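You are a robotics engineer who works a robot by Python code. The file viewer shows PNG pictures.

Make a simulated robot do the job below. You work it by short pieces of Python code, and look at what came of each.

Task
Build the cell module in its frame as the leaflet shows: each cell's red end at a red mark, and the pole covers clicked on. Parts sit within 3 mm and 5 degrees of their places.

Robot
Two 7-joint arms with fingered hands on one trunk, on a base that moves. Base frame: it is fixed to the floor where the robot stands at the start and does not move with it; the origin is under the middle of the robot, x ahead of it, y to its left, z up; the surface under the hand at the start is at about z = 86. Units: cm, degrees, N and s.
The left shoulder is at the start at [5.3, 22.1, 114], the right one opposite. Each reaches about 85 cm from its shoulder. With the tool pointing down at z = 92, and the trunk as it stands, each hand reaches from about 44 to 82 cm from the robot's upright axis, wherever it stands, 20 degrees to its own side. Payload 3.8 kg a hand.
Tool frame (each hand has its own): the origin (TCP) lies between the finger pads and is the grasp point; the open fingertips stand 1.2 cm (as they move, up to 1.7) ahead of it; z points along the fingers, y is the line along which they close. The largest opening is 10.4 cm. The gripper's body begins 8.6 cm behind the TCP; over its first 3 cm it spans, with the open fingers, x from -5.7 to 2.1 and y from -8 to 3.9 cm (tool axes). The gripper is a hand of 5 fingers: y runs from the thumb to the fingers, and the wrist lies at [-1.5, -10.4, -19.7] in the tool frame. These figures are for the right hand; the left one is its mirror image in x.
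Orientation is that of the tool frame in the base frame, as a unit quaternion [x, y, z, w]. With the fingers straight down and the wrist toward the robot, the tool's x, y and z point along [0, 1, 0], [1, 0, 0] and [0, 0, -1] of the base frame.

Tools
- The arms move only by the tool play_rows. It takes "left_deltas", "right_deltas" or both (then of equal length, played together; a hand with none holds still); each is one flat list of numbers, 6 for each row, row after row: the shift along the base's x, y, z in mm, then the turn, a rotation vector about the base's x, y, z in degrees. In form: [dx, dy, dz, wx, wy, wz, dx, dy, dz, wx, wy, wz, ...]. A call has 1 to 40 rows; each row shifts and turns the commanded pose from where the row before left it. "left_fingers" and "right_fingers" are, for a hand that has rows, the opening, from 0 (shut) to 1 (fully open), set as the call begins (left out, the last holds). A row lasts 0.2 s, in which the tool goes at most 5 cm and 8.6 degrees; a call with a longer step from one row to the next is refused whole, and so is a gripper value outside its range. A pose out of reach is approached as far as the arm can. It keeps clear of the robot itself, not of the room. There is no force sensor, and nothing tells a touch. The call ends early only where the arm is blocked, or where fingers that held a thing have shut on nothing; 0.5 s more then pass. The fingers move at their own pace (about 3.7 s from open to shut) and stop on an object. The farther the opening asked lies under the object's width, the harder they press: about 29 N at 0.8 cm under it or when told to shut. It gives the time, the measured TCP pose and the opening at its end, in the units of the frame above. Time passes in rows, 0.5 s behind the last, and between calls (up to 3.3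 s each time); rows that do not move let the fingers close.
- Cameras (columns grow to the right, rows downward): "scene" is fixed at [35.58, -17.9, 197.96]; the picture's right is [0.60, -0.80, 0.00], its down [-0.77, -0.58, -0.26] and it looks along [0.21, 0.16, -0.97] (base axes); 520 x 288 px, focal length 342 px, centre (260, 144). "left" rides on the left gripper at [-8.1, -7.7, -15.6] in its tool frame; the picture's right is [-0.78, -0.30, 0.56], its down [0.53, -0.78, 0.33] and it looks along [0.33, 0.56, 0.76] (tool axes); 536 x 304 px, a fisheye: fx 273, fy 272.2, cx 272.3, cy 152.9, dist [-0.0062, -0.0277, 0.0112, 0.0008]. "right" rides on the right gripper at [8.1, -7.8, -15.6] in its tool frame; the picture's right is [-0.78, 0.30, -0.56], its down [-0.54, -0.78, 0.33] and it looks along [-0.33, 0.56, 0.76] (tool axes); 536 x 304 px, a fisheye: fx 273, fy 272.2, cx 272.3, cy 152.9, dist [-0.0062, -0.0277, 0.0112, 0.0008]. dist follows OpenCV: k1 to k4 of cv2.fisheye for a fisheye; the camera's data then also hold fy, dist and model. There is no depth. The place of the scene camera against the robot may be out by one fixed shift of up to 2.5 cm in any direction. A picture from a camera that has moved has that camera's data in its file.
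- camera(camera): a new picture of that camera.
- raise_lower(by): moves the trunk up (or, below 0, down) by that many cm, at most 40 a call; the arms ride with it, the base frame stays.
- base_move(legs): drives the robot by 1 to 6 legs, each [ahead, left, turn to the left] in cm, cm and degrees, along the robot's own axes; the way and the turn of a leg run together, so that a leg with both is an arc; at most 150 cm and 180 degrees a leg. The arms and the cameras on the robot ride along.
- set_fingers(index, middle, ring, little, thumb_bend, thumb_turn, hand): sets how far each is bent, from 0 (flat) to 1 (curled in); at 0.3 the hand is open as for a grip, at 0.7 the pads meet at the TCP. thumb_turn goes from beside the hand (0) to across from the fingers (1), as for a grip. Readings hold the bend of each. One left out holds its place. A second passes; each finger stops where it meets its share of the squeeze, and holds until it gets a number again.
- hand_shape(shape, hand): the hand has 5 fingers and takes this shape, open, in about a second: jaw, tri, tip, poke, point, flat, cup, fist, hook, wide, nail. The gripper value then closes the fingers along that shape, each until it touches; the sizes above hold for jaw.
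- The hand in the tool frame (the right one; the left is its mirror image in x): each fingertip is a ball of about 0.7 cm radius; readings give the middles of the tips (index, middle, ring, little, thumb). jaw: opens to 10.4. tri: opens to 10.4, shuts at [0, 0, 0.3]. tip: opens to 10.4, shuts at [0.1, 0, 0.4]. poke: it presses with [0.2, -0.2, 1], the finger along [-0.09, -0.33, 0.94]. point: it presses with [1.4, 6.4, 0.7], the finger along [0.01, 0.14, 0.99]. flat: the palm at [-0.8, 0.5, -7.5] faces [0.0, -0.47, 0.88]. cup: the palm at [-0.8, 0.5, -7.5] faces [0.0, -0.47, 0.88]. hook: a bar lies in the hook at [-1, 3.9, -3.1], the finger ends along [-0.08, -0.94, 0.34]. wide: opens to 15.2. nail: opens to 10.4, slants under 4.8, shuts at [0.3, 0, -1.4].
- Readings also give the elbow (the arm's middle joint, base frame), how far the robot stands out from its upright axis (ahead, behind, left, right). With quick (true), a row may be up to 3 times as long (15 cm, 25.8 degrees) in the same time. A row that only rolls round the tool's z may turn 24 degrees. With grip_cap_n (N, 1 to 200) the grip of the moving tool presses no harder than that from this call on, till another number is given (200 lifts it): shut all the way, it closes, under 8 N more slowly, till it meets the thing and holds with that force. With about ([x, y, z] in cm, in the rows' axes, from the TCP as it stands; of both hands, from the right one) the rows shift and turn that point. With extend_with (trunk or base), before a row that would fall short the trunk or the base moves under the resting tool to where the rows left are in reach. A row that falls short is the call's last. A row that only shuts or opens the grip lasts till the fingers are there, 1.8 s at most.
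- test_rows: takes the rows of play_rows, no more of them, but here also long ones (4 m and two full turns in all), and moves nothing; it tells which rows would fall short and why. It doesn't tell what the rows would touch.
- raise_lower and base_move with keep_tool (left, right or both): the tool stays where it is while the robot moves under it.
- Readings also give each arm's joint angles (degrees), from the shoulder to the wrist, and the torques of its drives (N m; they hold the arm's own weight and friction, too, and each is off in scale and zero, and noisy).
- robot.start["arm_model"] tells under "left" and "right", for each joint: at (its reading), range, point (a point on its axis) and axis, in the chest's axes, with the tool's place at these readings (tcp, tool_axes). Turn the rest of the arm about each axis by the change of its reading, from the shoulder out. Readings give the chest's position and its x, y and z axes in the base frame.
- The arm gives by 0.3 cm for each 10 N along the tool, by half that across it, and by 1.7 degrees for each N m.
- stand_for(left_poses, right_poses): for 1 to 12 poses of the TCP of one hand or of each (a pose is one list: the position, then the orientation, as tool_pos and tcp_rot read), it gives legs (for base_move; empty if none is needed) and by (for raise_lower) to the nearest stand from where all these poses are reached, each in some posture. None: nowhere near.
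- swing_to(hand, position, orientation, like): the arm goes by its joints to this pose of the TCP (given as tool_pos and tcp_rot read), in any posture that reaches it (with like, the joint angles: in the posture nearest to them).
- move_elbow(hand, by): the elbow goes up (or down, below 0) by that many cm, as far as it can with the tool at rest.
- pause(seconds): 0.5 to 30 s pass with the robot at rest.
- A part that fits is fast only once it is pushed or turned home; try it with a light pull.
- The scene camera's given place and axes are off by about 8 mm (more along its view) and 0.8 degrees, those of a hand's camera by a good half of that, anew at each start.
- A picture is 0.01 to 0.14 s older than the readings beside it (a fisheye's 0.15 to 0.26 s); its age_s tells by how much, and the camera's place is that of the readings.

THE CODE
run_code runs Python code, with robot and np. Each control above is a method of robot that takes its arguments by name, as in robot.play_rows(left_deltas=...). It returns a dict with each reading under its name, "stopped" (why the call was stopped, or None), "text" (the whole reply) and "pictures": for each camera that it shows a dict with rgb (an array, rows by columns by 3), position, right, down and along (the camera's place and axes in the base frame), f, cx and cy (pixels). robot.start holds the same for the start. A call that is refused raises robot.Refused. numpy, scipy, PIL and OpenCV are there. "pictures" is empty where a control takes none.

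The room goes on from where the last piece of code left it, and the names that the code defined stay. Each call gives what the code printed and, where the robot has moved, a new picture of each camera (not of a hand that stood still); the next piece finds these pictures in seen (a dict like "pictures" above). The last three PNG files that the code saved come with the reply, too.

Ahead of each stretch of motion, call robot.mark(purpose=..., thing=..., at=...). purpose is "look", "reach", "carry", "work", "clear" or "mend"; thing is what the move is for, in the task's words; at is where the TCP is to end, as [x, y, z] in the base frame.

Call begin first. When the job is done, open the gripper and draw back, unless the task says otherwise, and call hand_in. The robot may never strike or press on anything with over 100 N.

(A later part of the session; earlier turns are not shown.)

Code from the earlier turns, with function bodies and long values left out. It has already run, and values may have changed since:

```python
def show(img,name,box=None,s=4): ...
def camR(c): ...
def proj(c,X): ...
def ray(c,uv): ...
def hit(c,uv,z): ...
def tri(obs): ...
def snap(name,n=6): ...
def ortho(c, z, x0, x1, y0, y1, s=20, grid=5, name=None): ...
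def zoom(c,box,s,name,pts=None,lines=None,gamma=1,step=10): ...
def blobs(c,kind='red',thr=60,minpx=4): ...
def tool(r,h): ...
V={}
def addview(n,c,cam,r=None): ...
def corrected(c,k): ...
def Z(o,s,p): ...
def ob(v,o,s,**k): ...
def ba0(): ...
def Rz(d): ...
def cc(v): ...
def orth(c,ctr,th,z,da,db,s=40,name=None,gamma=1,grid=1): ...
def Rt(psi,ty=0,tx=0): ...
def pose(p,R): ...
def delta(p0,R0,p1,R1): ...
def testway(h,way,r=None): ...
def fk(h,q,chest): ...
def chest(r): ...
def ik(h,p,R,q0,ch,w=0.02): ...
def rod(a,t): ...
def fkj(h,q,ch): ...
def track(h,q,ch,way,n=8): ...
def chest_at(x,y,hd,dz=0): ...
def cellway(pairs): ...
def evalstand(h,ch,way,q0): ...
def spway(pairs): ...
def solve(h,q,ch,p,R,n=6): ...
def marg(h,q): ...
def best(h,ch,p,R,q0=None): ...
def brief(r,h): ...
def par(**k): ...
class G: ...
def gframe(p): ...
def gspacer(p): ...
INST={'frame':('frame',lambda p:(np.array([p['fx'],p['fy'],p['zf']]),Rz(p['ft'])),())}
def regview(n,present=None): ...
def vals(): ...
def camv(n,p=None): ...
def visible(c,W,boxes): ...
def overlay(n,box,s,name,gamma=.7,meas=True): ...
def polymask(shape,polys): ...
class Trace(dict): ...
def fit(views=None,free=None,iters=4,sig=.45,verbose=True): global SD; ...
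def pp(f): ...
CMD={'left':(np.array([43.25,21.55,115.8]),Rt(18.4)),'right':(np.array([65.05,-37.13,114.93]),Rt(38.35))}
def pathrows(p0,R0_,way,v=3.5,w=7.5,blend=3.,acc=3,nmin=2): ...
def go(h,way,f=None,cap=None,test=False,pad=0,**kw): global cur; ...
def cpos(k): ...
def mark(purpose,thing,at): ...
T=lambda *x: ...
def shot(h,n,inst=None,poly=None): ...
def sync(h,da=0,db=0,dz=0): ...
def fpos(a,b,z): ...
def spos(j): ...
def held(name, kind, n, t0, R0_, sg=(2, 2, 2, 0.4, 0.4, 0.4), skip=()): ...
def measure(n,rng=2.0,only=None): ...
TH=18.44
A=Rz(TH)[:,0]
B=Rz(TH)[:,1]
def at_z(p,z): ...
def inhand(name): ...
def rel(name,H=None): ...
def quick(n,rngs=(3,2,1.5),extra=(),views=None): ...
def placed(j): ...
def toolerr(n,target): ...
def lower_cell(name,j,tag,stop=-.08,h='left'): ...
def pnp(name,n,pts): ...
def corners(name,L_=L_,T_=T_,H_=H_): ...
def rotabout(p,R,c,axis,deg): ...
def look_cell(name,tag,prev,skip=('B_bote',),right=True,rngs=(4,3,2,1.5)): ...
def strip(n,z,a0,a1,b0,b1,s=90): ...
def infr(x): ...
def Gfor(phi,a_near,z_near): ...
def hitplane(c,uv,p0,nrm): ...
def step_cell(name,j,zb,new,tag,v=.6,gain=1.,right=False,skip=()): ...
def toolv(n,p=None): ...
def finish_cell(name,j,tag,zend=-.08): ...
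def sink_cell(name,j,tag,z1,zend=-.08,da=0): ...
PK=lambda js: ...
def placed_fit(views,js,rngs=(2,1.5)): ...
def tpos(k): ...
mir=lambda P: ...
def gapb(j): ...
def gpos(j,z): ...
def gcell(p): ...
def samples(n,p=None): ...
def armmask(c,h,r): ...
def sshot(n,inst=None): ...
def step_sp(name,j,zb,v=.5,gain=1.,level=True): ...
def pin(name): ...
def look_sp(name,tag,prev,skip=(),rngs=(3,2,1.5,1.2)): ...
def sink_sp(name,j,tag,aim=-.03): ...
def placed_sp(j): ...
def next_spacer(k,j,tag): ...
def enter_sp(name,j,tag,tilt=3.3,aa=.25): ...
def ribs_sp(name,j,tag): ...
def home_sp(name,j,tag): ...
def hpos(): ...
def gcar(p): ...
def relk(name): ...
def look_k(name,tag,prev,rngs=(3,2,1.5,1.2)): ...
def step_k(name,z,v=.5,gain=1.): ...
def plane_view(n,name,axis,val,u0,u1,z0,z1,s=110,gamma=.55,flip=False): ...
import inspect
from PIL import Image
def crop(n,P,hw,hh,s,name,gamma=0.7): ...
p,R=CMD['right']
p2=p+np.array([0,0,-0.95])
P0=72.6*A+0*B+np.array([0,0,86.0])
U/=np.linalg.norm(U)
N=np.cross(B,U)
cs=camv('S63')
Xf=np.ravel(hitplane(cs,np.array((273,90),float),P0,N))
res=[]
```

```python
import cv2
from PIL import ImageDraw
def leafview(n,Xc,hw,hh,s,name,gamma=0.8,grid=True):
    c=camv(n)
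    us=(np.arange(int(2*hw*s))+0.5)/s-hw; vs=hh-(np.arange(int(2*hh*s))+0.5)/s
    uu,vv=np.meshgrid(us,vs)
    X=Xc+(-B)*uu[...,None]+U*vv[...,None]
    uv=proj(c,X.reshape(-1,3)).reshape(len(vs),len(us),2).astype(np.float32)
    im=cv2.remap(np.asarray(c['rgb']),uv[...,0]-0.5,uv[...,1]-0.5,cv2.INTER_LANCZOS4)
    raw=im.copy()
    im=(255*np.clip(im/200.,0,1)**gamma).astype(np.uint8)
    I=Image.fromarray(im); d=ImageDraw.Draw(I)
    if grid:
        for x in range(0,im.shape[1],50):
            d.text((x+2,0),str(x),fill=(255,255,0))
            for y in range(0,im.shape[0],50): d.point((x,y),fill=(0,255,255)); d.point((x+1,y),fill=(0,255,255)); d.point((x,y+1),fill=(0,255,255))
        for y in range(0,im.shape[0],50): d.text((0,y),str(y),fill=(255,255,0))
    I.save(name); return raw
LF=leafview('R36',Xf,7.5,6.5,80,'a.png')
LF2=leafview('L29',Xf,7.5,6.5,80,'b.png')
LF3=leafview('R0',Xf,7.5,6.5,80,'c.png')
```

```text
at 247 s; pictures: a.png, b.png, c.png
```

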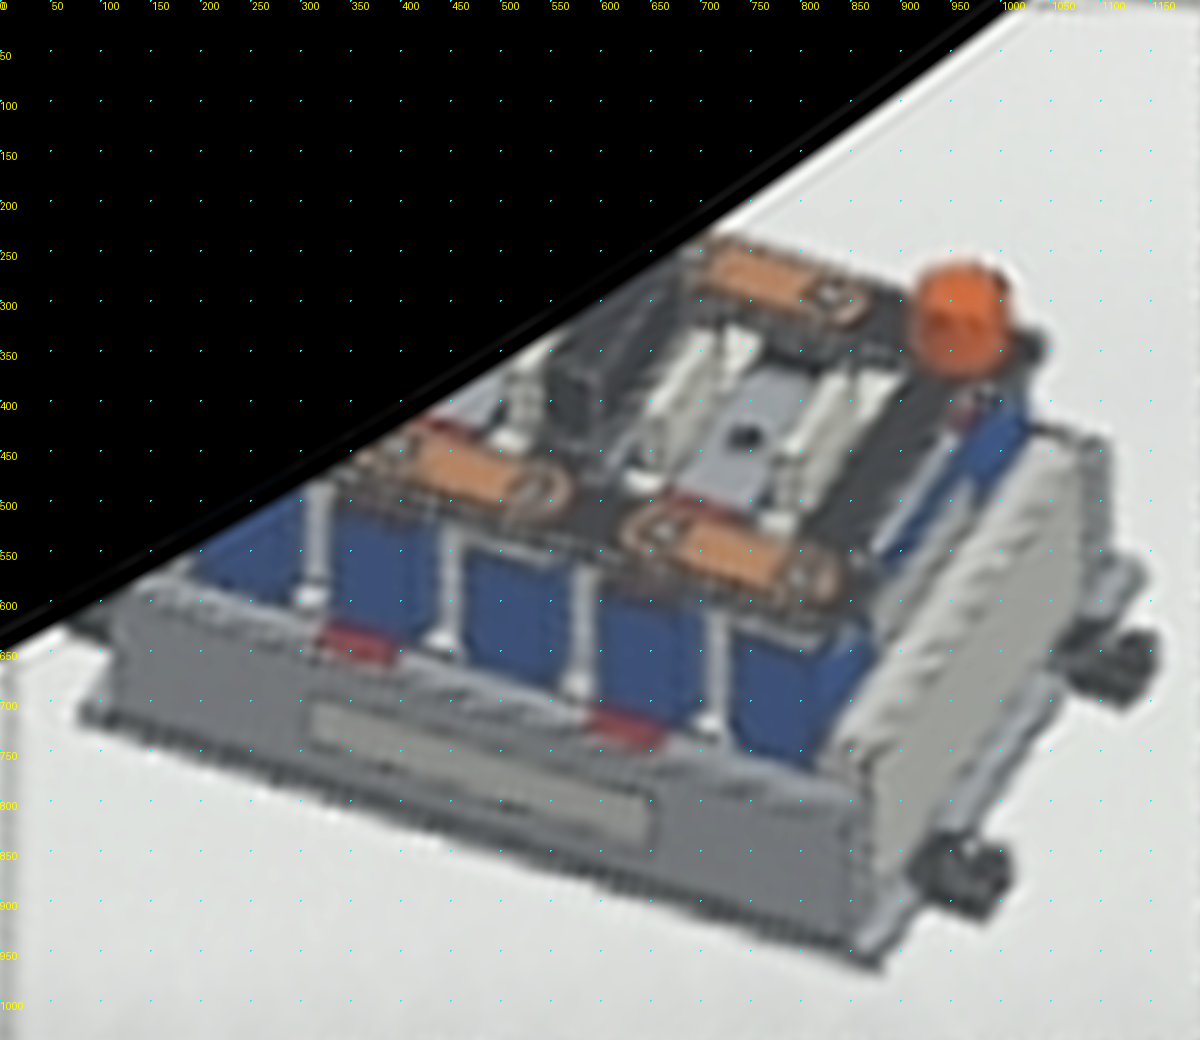

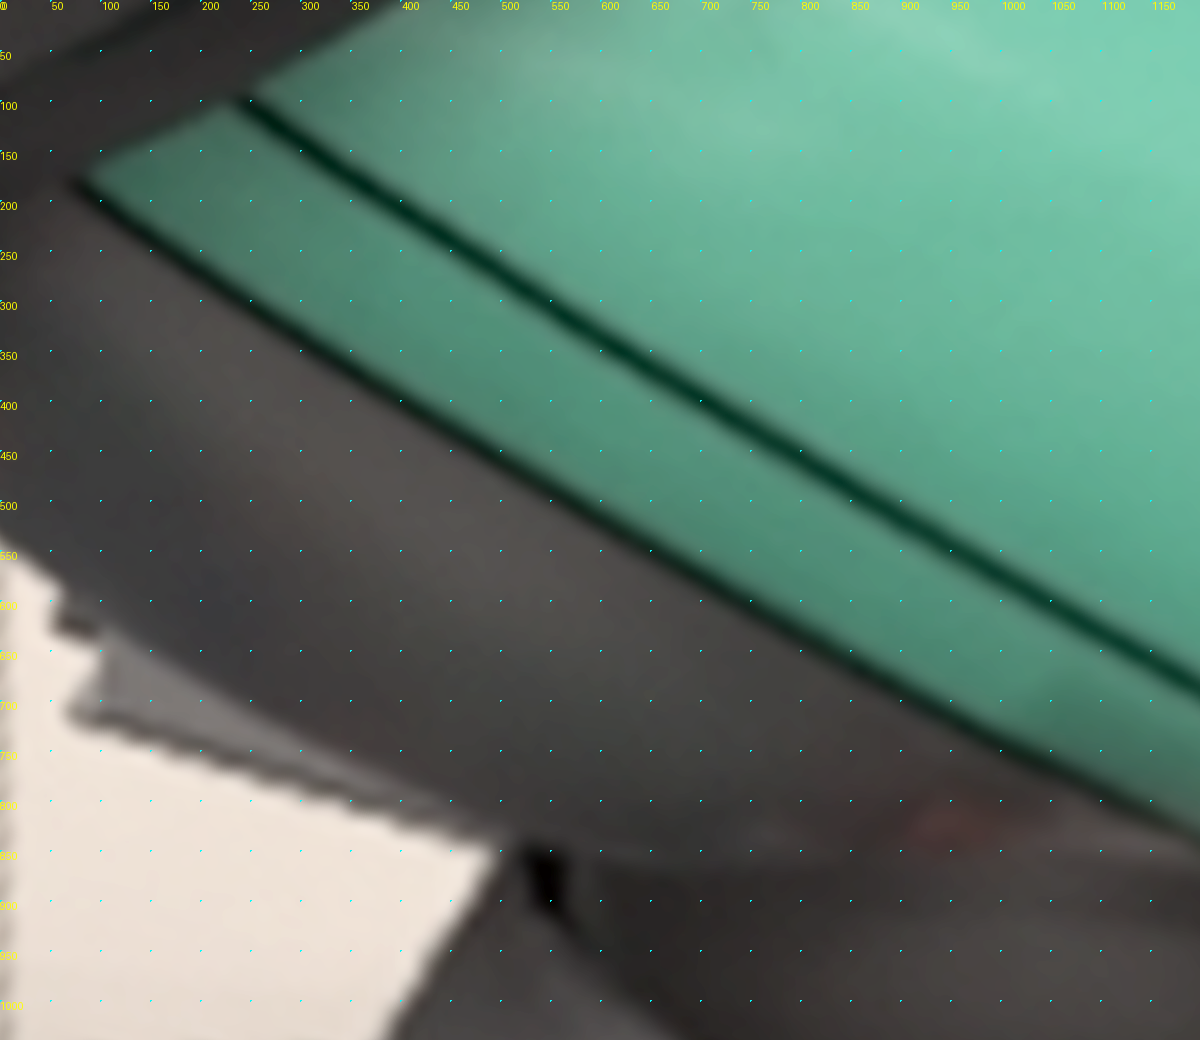

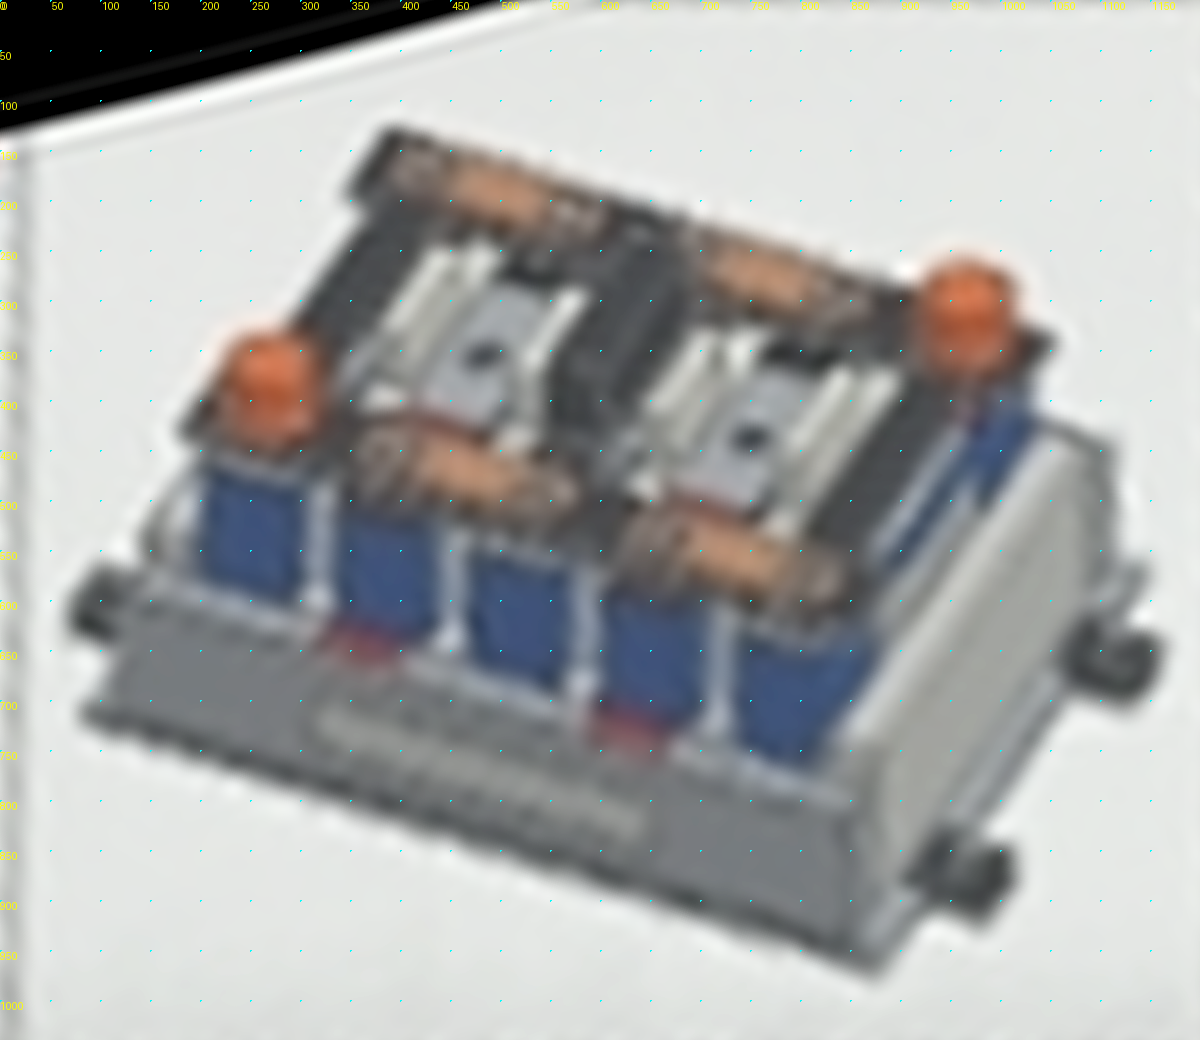

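```python
Xa=np.ravel(hitplane(cs,np.array((317,104),float),P0,N))
for Xq in [Xa,np.ravel(hitplane(cs,np.array((236,83),float),P0,N)),np.ravel(hitplane(cs,np.array((335,75),float),P0,N))]:
    res=[]
    for n in V:
        if n[0]=='S': continue
        c=camv(n); d=Xq-np.array(c['position'])
        if d@np.array(c['along'])<0: continue
        uv=proj(c,Xq)
        if 10<uv[0]<526 and 5<uv[1]<300:
            J=np.array([proj(c,Xq+B)-uv,proj(c,Xq+U)-uv])
            res.append((float(round(np.sqrt(abs(np.linalg.det(J))),1)),n,np.round(uv).tolist()))
    print(sorted(res,reverse=True)[:25])
_=leafview('R36',Xa,7.5,6.5,80,'a.png')
_=leafview('R0',Xa,7.5,6.5,80,'b.png')
```

```text
[(7.4, 'R36', [284.0, 88.0]), (7.1, 'R47p', [303.0, 58.0]), (6.5, 'R50p', [310.0, 42.0]), (5.9, 'R53p', [315.0, 28.0]), (5.3, 'L29', [143.0, 150.0]), (5.3, 'L28', [143.0, 151.0]), (5.2, 'R0', [183.0, 61.0]), (5.1, 'L27', [159.0, 159.0]), (5.1, 'L26', [164.0, 161.0]), (5.1, 'L25', [169.0, 162.0]), (4.7, 'R6', [211.0, 50.0]), (4.7, 'R35', [211.0, 50.0]), (4.7, 'R34', [211.0, 50.0]), (4.7, 'R33', [211.0, 50.0]), (4.7, 'R32', [211.0, 50.0]), (4.7, 'R31', [211.0, 50.0]), (4.7, 'R30', [211.0, 50.0]), (4.7, 'R29', [211.0, 50.0]), (4.7, 'R28', [211.0, 50.0]), (4.7, 'R27', [211.0, 50.0]), (4.7, 'R26', [211.0, 50.0]), (4.7, 'R25', [211.0, 50.0]), (4.7, 'R2', [211.0, 50.0]), (4.7, 'R16', [211.0, 50.0]), (4.7, 'R15', [211.0, 50.0])]
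[(10.5, 'L13', [504.0, 24.0]), (10.1, 'L12', [504.0, 32.0]), (9.4, 'L11', [494.0, 50.0]), (9.4, 'L10b', [494.0, 62.0]), (8.7, 'L10a', [493.0, 75.0]), (8.1, 'L10', [491.0, 91.0]), (7.5, 'L5', [474.0, 11.0]), (7.4, 'L3', [472.0, 15.0]), (7.3, 'L34', [168.0, 268.0]), (7.2, 'R52s', [368.0, 285.0]), (7.1, 'L7', [441.0, 29.0]), (6.9, 'R67', [366.0, 263.0]), (6.9, 'R66', [366.0, 262.0]), (6.9, 'R65', [366.0, 262.0]), (6.9, 'R63', [366.0, 262.0]), (6.9, 'R62', [366.0, 263.0]), (6.9, 'R61', [366.0, 265.0]), (6.9, 'R49s', [376.0, 251.0]), (6.9, 'L33', [185.0, 269.0]), (6.8, 'R64', [364.0, 262.0]), (6.8, 'L32', [192.0, 269.0]), (6.7, 'R60', [360.0, 262.0]), (6.7, 'R51r', [343.0, 284.0]), (6.7, 'L31', [197.0, 270.0]), (6.5, 'R59', [349.0, 265.0])]
[(7.6, 'R36', [361.0, 29.0]), (5.6, 'R0', [225.0, 5.0]), (5.2, 'R6', [265.0, 14.0]), (5.2, 'R35', [265.0, 15.0]), (5.2, 'R34', [265.0, 15.0]), (5.2, 'R33', [265.0, 14.0]), (5.2, 'R32', [265.0, 14.0]), (5.2, 'R31', [265.0, 14.0]), (5.2, 'R30', [265.0, 14.0]), (5.2, 'R29', [265.0, 14.0]), (5.2, 'R28', [265.0, 15.0]), (5.2, 'R27', [265.0, 14.0]), (5.2, 'R26', [265.0, 14.0]), (5.2, 'R25', [265.0, 14.0]), (5.2, 'R2', [265.0, 14.0]), (5.2, 'R16', [265.0, 14.0]), (5.2, 'R15', [265.0, 14.0]), (5.2, 'R14', [265.0, 14.0]), (5.2, 'R13', [265.0, 14.0]), (5.2, 'R12', [265.0, 14.0]), (5.2, 'R11', [265.0, 14.0]), (5.2, 'R10', [265.0, 14.0]), (5.1, 'R10b', [265.0, 15.0]), (4.9, 'L29', [73.0, 137.0]), (4.9, 'L28', [74.0, 138.0])]
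at 247 s; pictures: a.png, b.png
```

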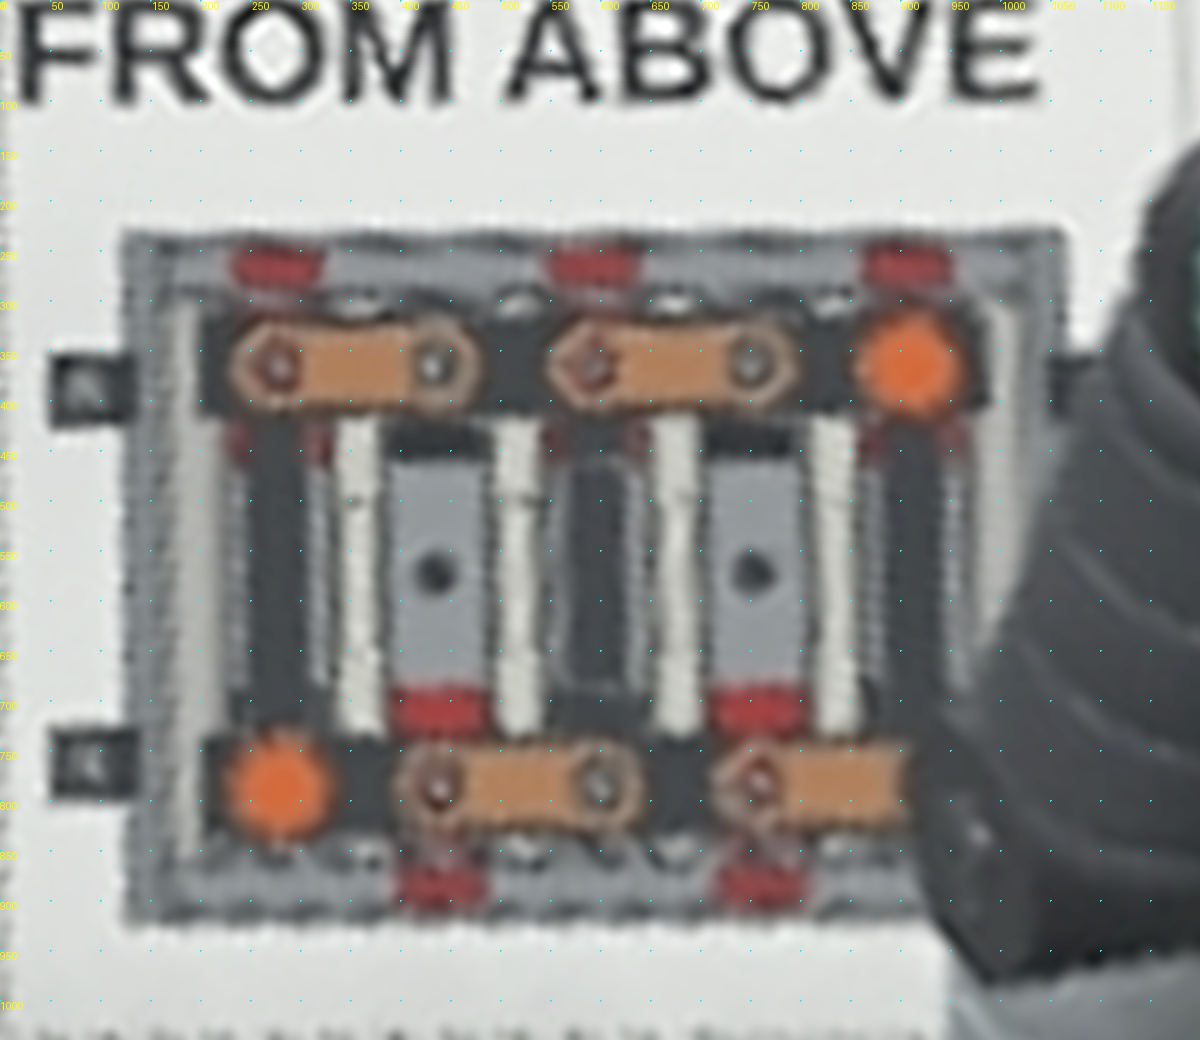

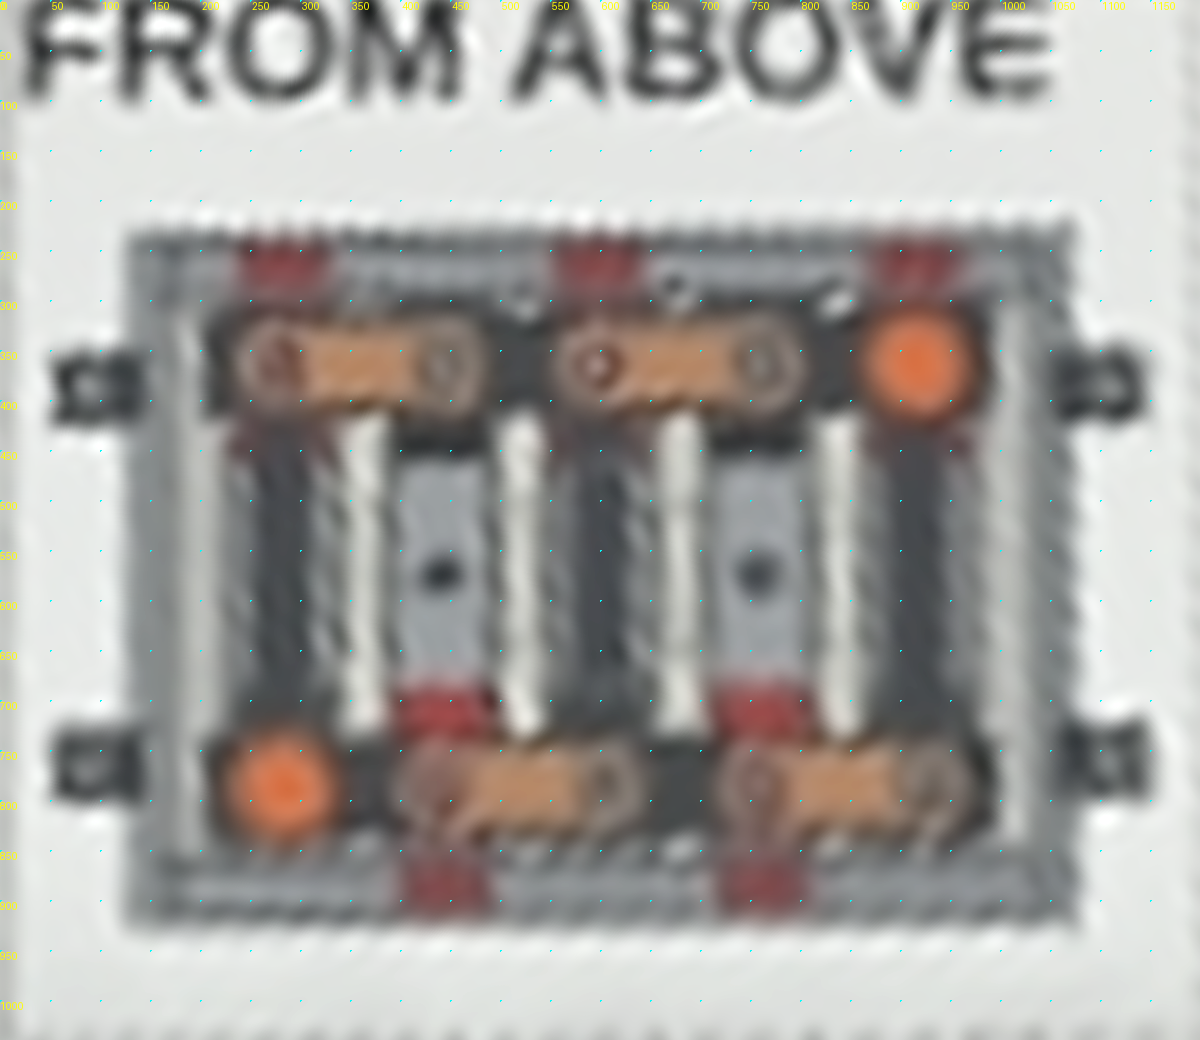

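```python
X4=np.ravel(hitplane(cs,np.array((337,72),float),P0,N)); X5=np.ravel(hitplane(cs,np.array((238,79),float),P0,N)); X3=np.ravel(hitplane(cs,np.array((305,62),float),P0,N))
_=leafview('R36',X4,6.5,7,75,'a.png')
_=leafview('L10',X5,6.5,7,75,'b.png')
c=V['R57']['c']; Image.fromarray(np.asarray(c['rgb'])).resize((1608,912),Image.BICUBIC).save('c.png')
```

```text
at 247 s; pictures: a.png, b.png, c.png
```

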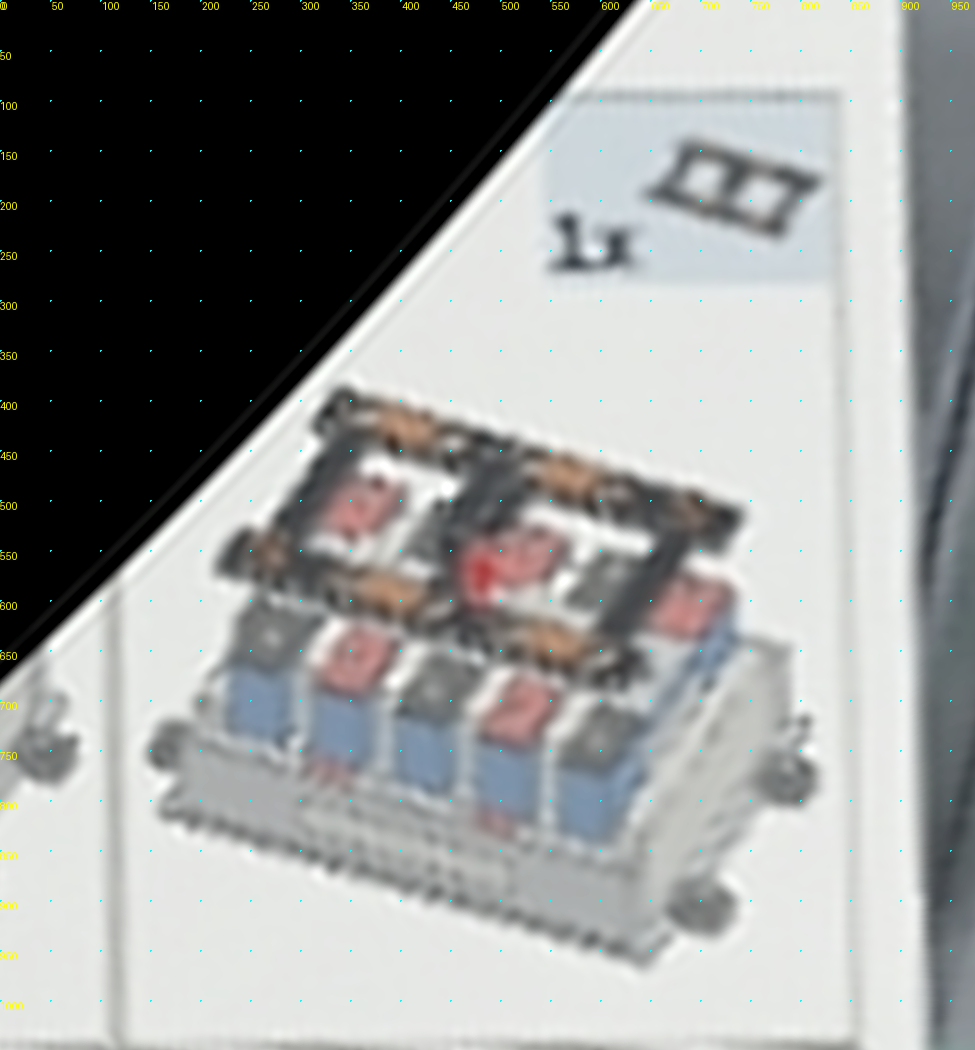

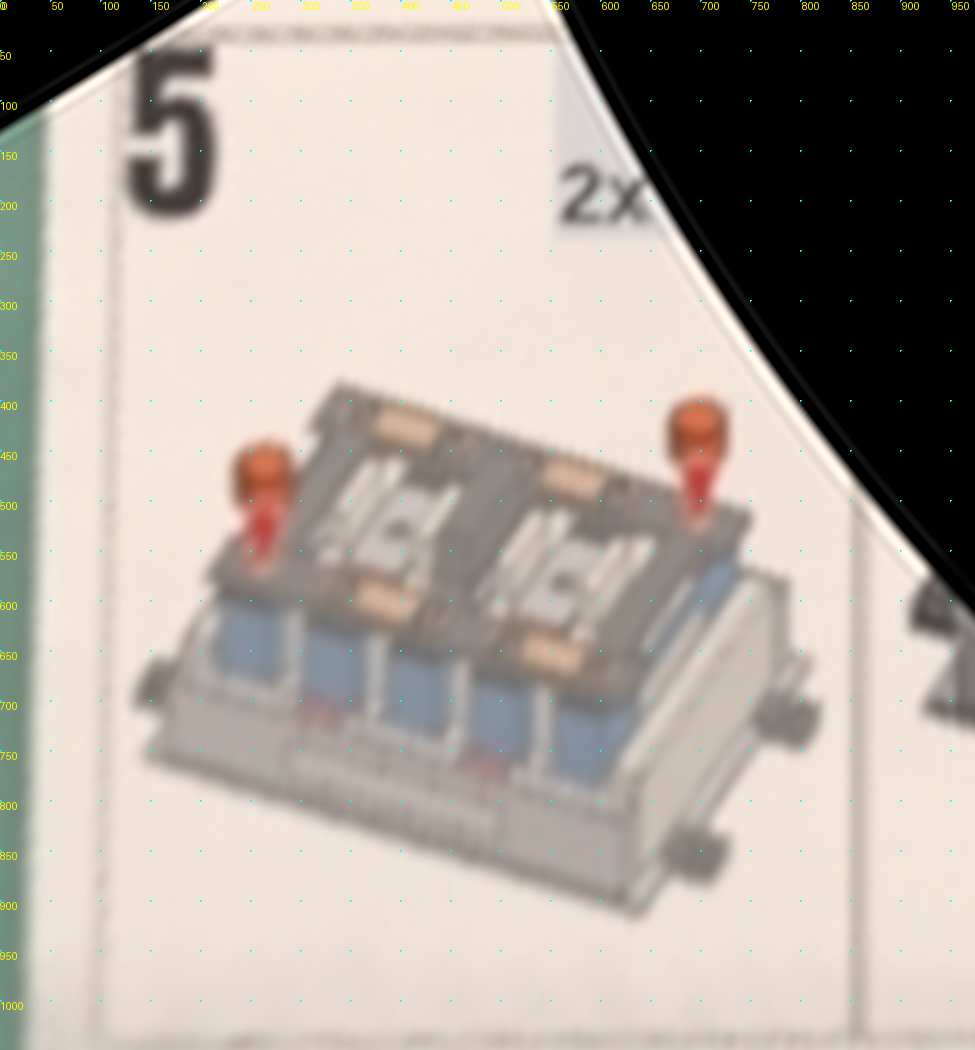

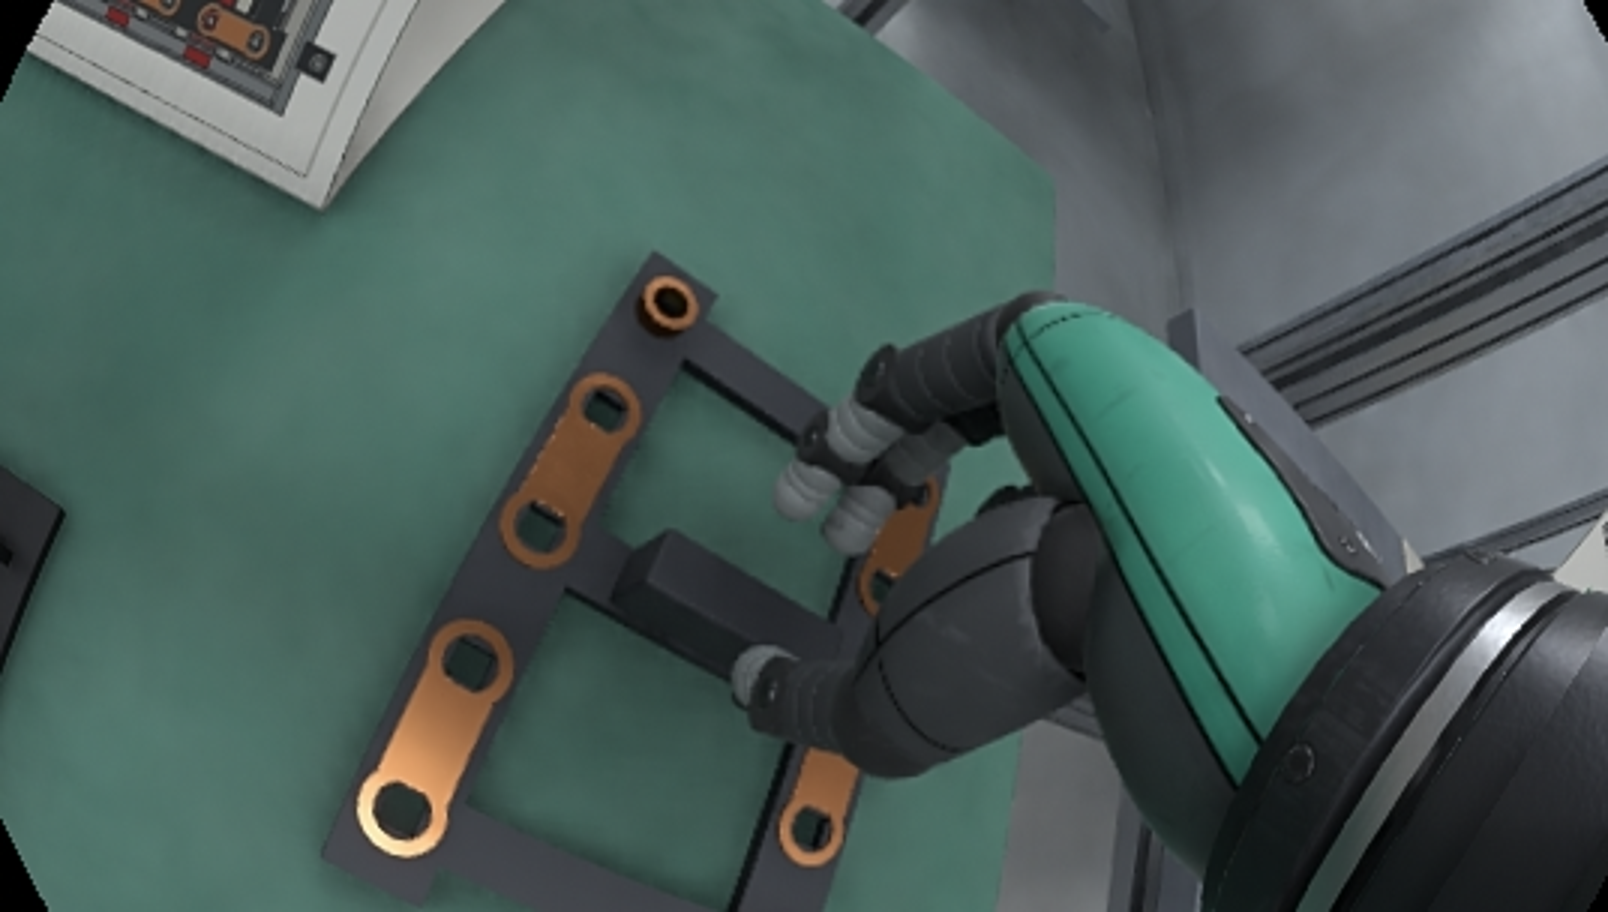

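```python
p,R=CMD['right']
p1=p+np.array([0,0,1.75])
r=go('right',[(p1,R,0.6)])
R=Rt(TH+90,0,0)
p2=fpos(0.08,0.03,0); p2[2]=100.9
r=go('right',[(p1+np.array([0,0,0.06]),R,0.03),(p2,R,0.9)],f=0.22)
p3=p2.copy(); p3[2]=100.3
mark('work','busbar carrier',p3)
r=go('right',[(p2+np.array([0,0,-0.06]),R,0.02),(p3,R,0.3)],f=0.0)
look_k('k9','68','k8')
```

```text
5 rows t 247.7 stop None pos [53.79  8.87 98.84] err abz [-0.11 -0.17  0.13] rot [-0.01  0.14  0.41] w 1.1 
  q [102.1, 9.8, -88.0, 65.5, 114.8, -62.5, -37.6] tq [19.82, 2.99, 5.43, -1.92, -0.33, 0.52, -0.05] 
  tips [[0.73, 1.21, 0.35], [-1.52, 1.2, 0.26], [-0.27, -1.42, 0.33]] {"right joints allow a turn about the tool's z of": [150.0, -30.0]}
7 rows t 249.6 stop None pos [ 53.91   8.7  100.98] err abz [-0.06 -0.3   0.08] rot [0.19 0.26 0.2 ] w 2.28 
  q [105.3, 8.7, -88.5, 63.4, 117.4, -65.2, -39.0] tq [19.48, 0.18, 5.66, -1.03, 0.42, 0.73, -0.01] 
  tips [[0.84, 1.93, 0.41], [-0.92, 1.75, 0.4], [-0.02, -1.95, 0.25]] {"right joints allow a turn about the tool's z of": [150.0, -30.0]}
7 rows t 252.3 stop None pos [ 53.75   8.89 100.69] err abz [-0.16 -0.07  0.39] rot [ 0.3   0.28 -0.02] w 0.01 
  q [104.6, 8.7, -88.5, 63.6, 117.1, -64.7, -39.1] tq [16.54, 1.52, 4.44, -0.97, -0.38, 0.54, -0.08] 
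  tips [[0.76, 0.49, 0.24], [-0.88, 0.04, 0.22], [0.13, 0.05, 0.13]] {"right joints allow a turn about the tool's z of": [150.0, -30.0]}
k9 centre [ 0.13 -0.17 11.95] rot [-1.94  0.16  0.93] in hand [-0.17 -0.    2.09]
at 252 s; pictures: scene, right, a.png, b.png
```

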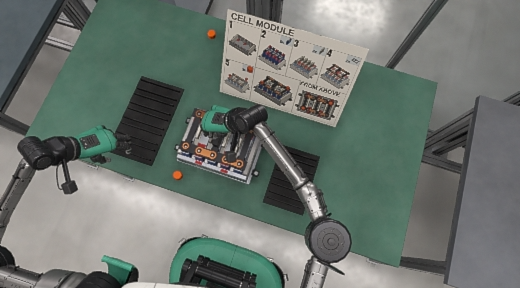

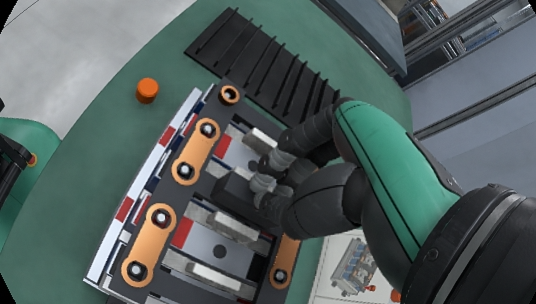

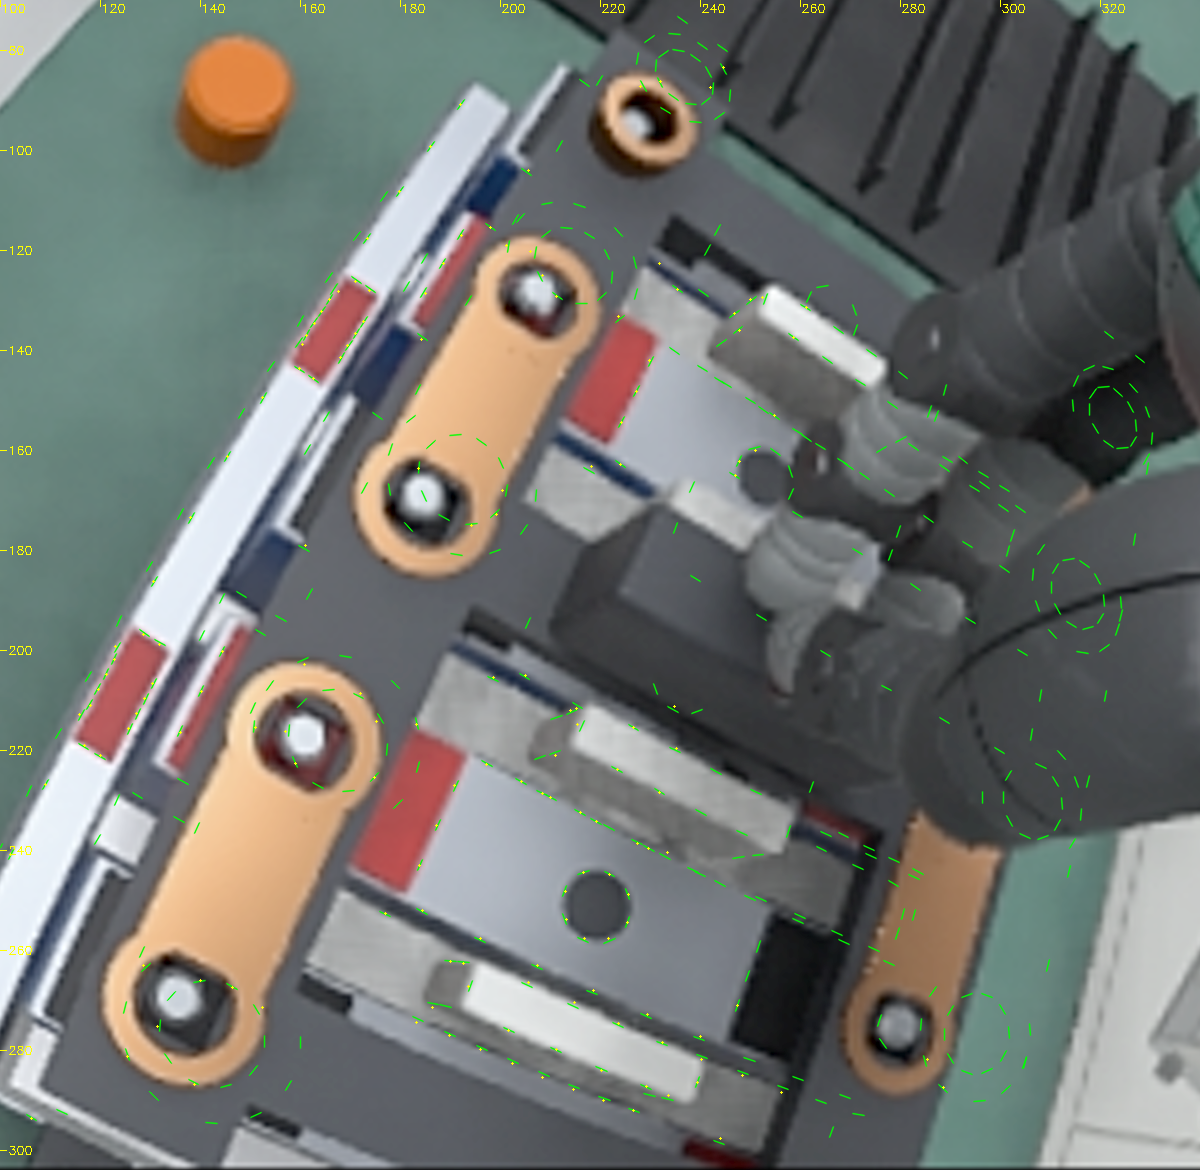

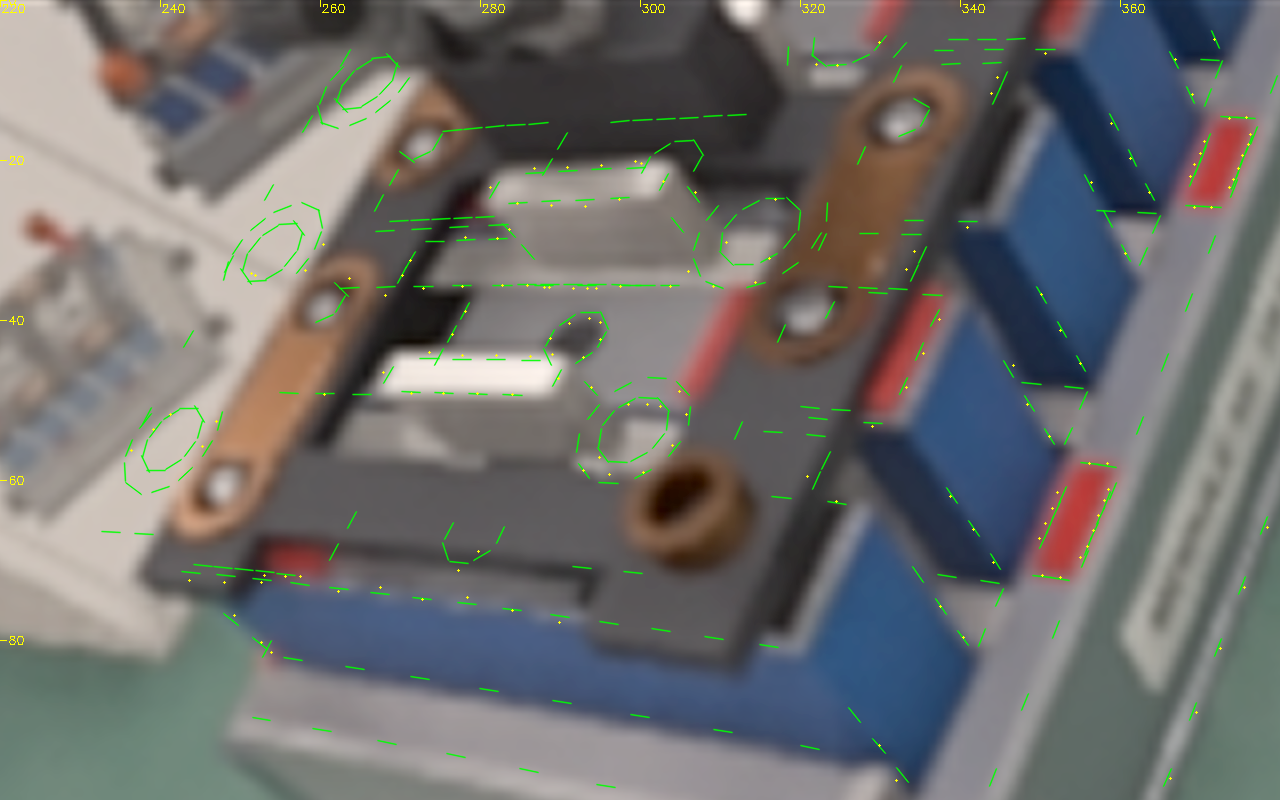

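```python
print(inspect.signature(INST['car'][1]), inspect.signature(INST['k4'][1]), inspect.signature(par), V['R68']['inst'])
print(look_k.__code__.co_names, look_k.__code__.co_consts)
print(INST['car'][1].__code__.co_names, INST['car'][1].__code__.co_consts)
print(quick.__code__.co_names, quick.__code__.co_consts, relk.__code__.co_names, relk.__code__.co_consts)
p,R=CMD['right']
p2=p+np.array([0,0,-0.9])+0.1*A
r=go('right',[(p2,R,0.25)])
for c in ['left','right']:
    s_=snap(c); zoom(s_,(220,0,380,100) if c=='left' else (100,70,340,304),8 if c=='left' else 5,f'{c}.png',gamma=0.7)
```

```text
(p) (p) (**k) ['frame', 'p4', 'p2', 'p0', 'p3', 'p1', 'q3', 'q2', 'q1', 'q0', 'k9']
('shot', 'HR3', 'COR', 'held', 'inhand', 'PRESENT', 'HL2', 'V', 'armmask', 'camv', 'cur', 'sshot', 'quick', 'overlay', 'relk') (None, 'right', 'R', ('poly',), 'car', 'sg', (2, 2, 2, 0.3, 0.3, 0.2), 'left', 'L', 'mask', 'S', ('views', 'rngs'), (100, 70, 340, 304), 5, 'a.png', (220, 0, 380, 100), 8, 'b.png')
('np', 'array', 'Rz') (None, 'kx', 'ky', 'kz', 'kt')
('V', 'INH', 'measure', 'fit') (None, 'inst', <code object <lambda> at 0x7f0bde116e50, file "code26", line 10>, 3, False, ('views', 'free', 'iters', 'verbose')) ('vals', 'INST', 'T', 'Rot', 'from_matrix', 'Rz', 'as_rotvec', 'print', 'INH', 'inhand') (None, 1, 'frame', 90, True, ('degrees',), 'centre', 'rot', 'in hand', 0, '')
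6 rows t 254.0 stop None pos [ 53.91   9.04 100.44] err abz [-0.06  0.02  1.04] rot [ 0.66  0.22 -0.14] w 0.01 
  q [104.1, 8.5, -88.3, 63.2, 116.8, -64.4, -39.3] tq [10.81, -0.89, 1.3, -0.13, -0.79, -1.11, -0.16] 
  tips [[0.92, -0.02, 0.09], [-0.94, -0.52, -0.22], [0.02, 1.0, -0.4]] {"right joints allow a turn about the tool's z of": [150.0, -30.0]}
at 254 s; pictures: scene, left.png, right.png
```

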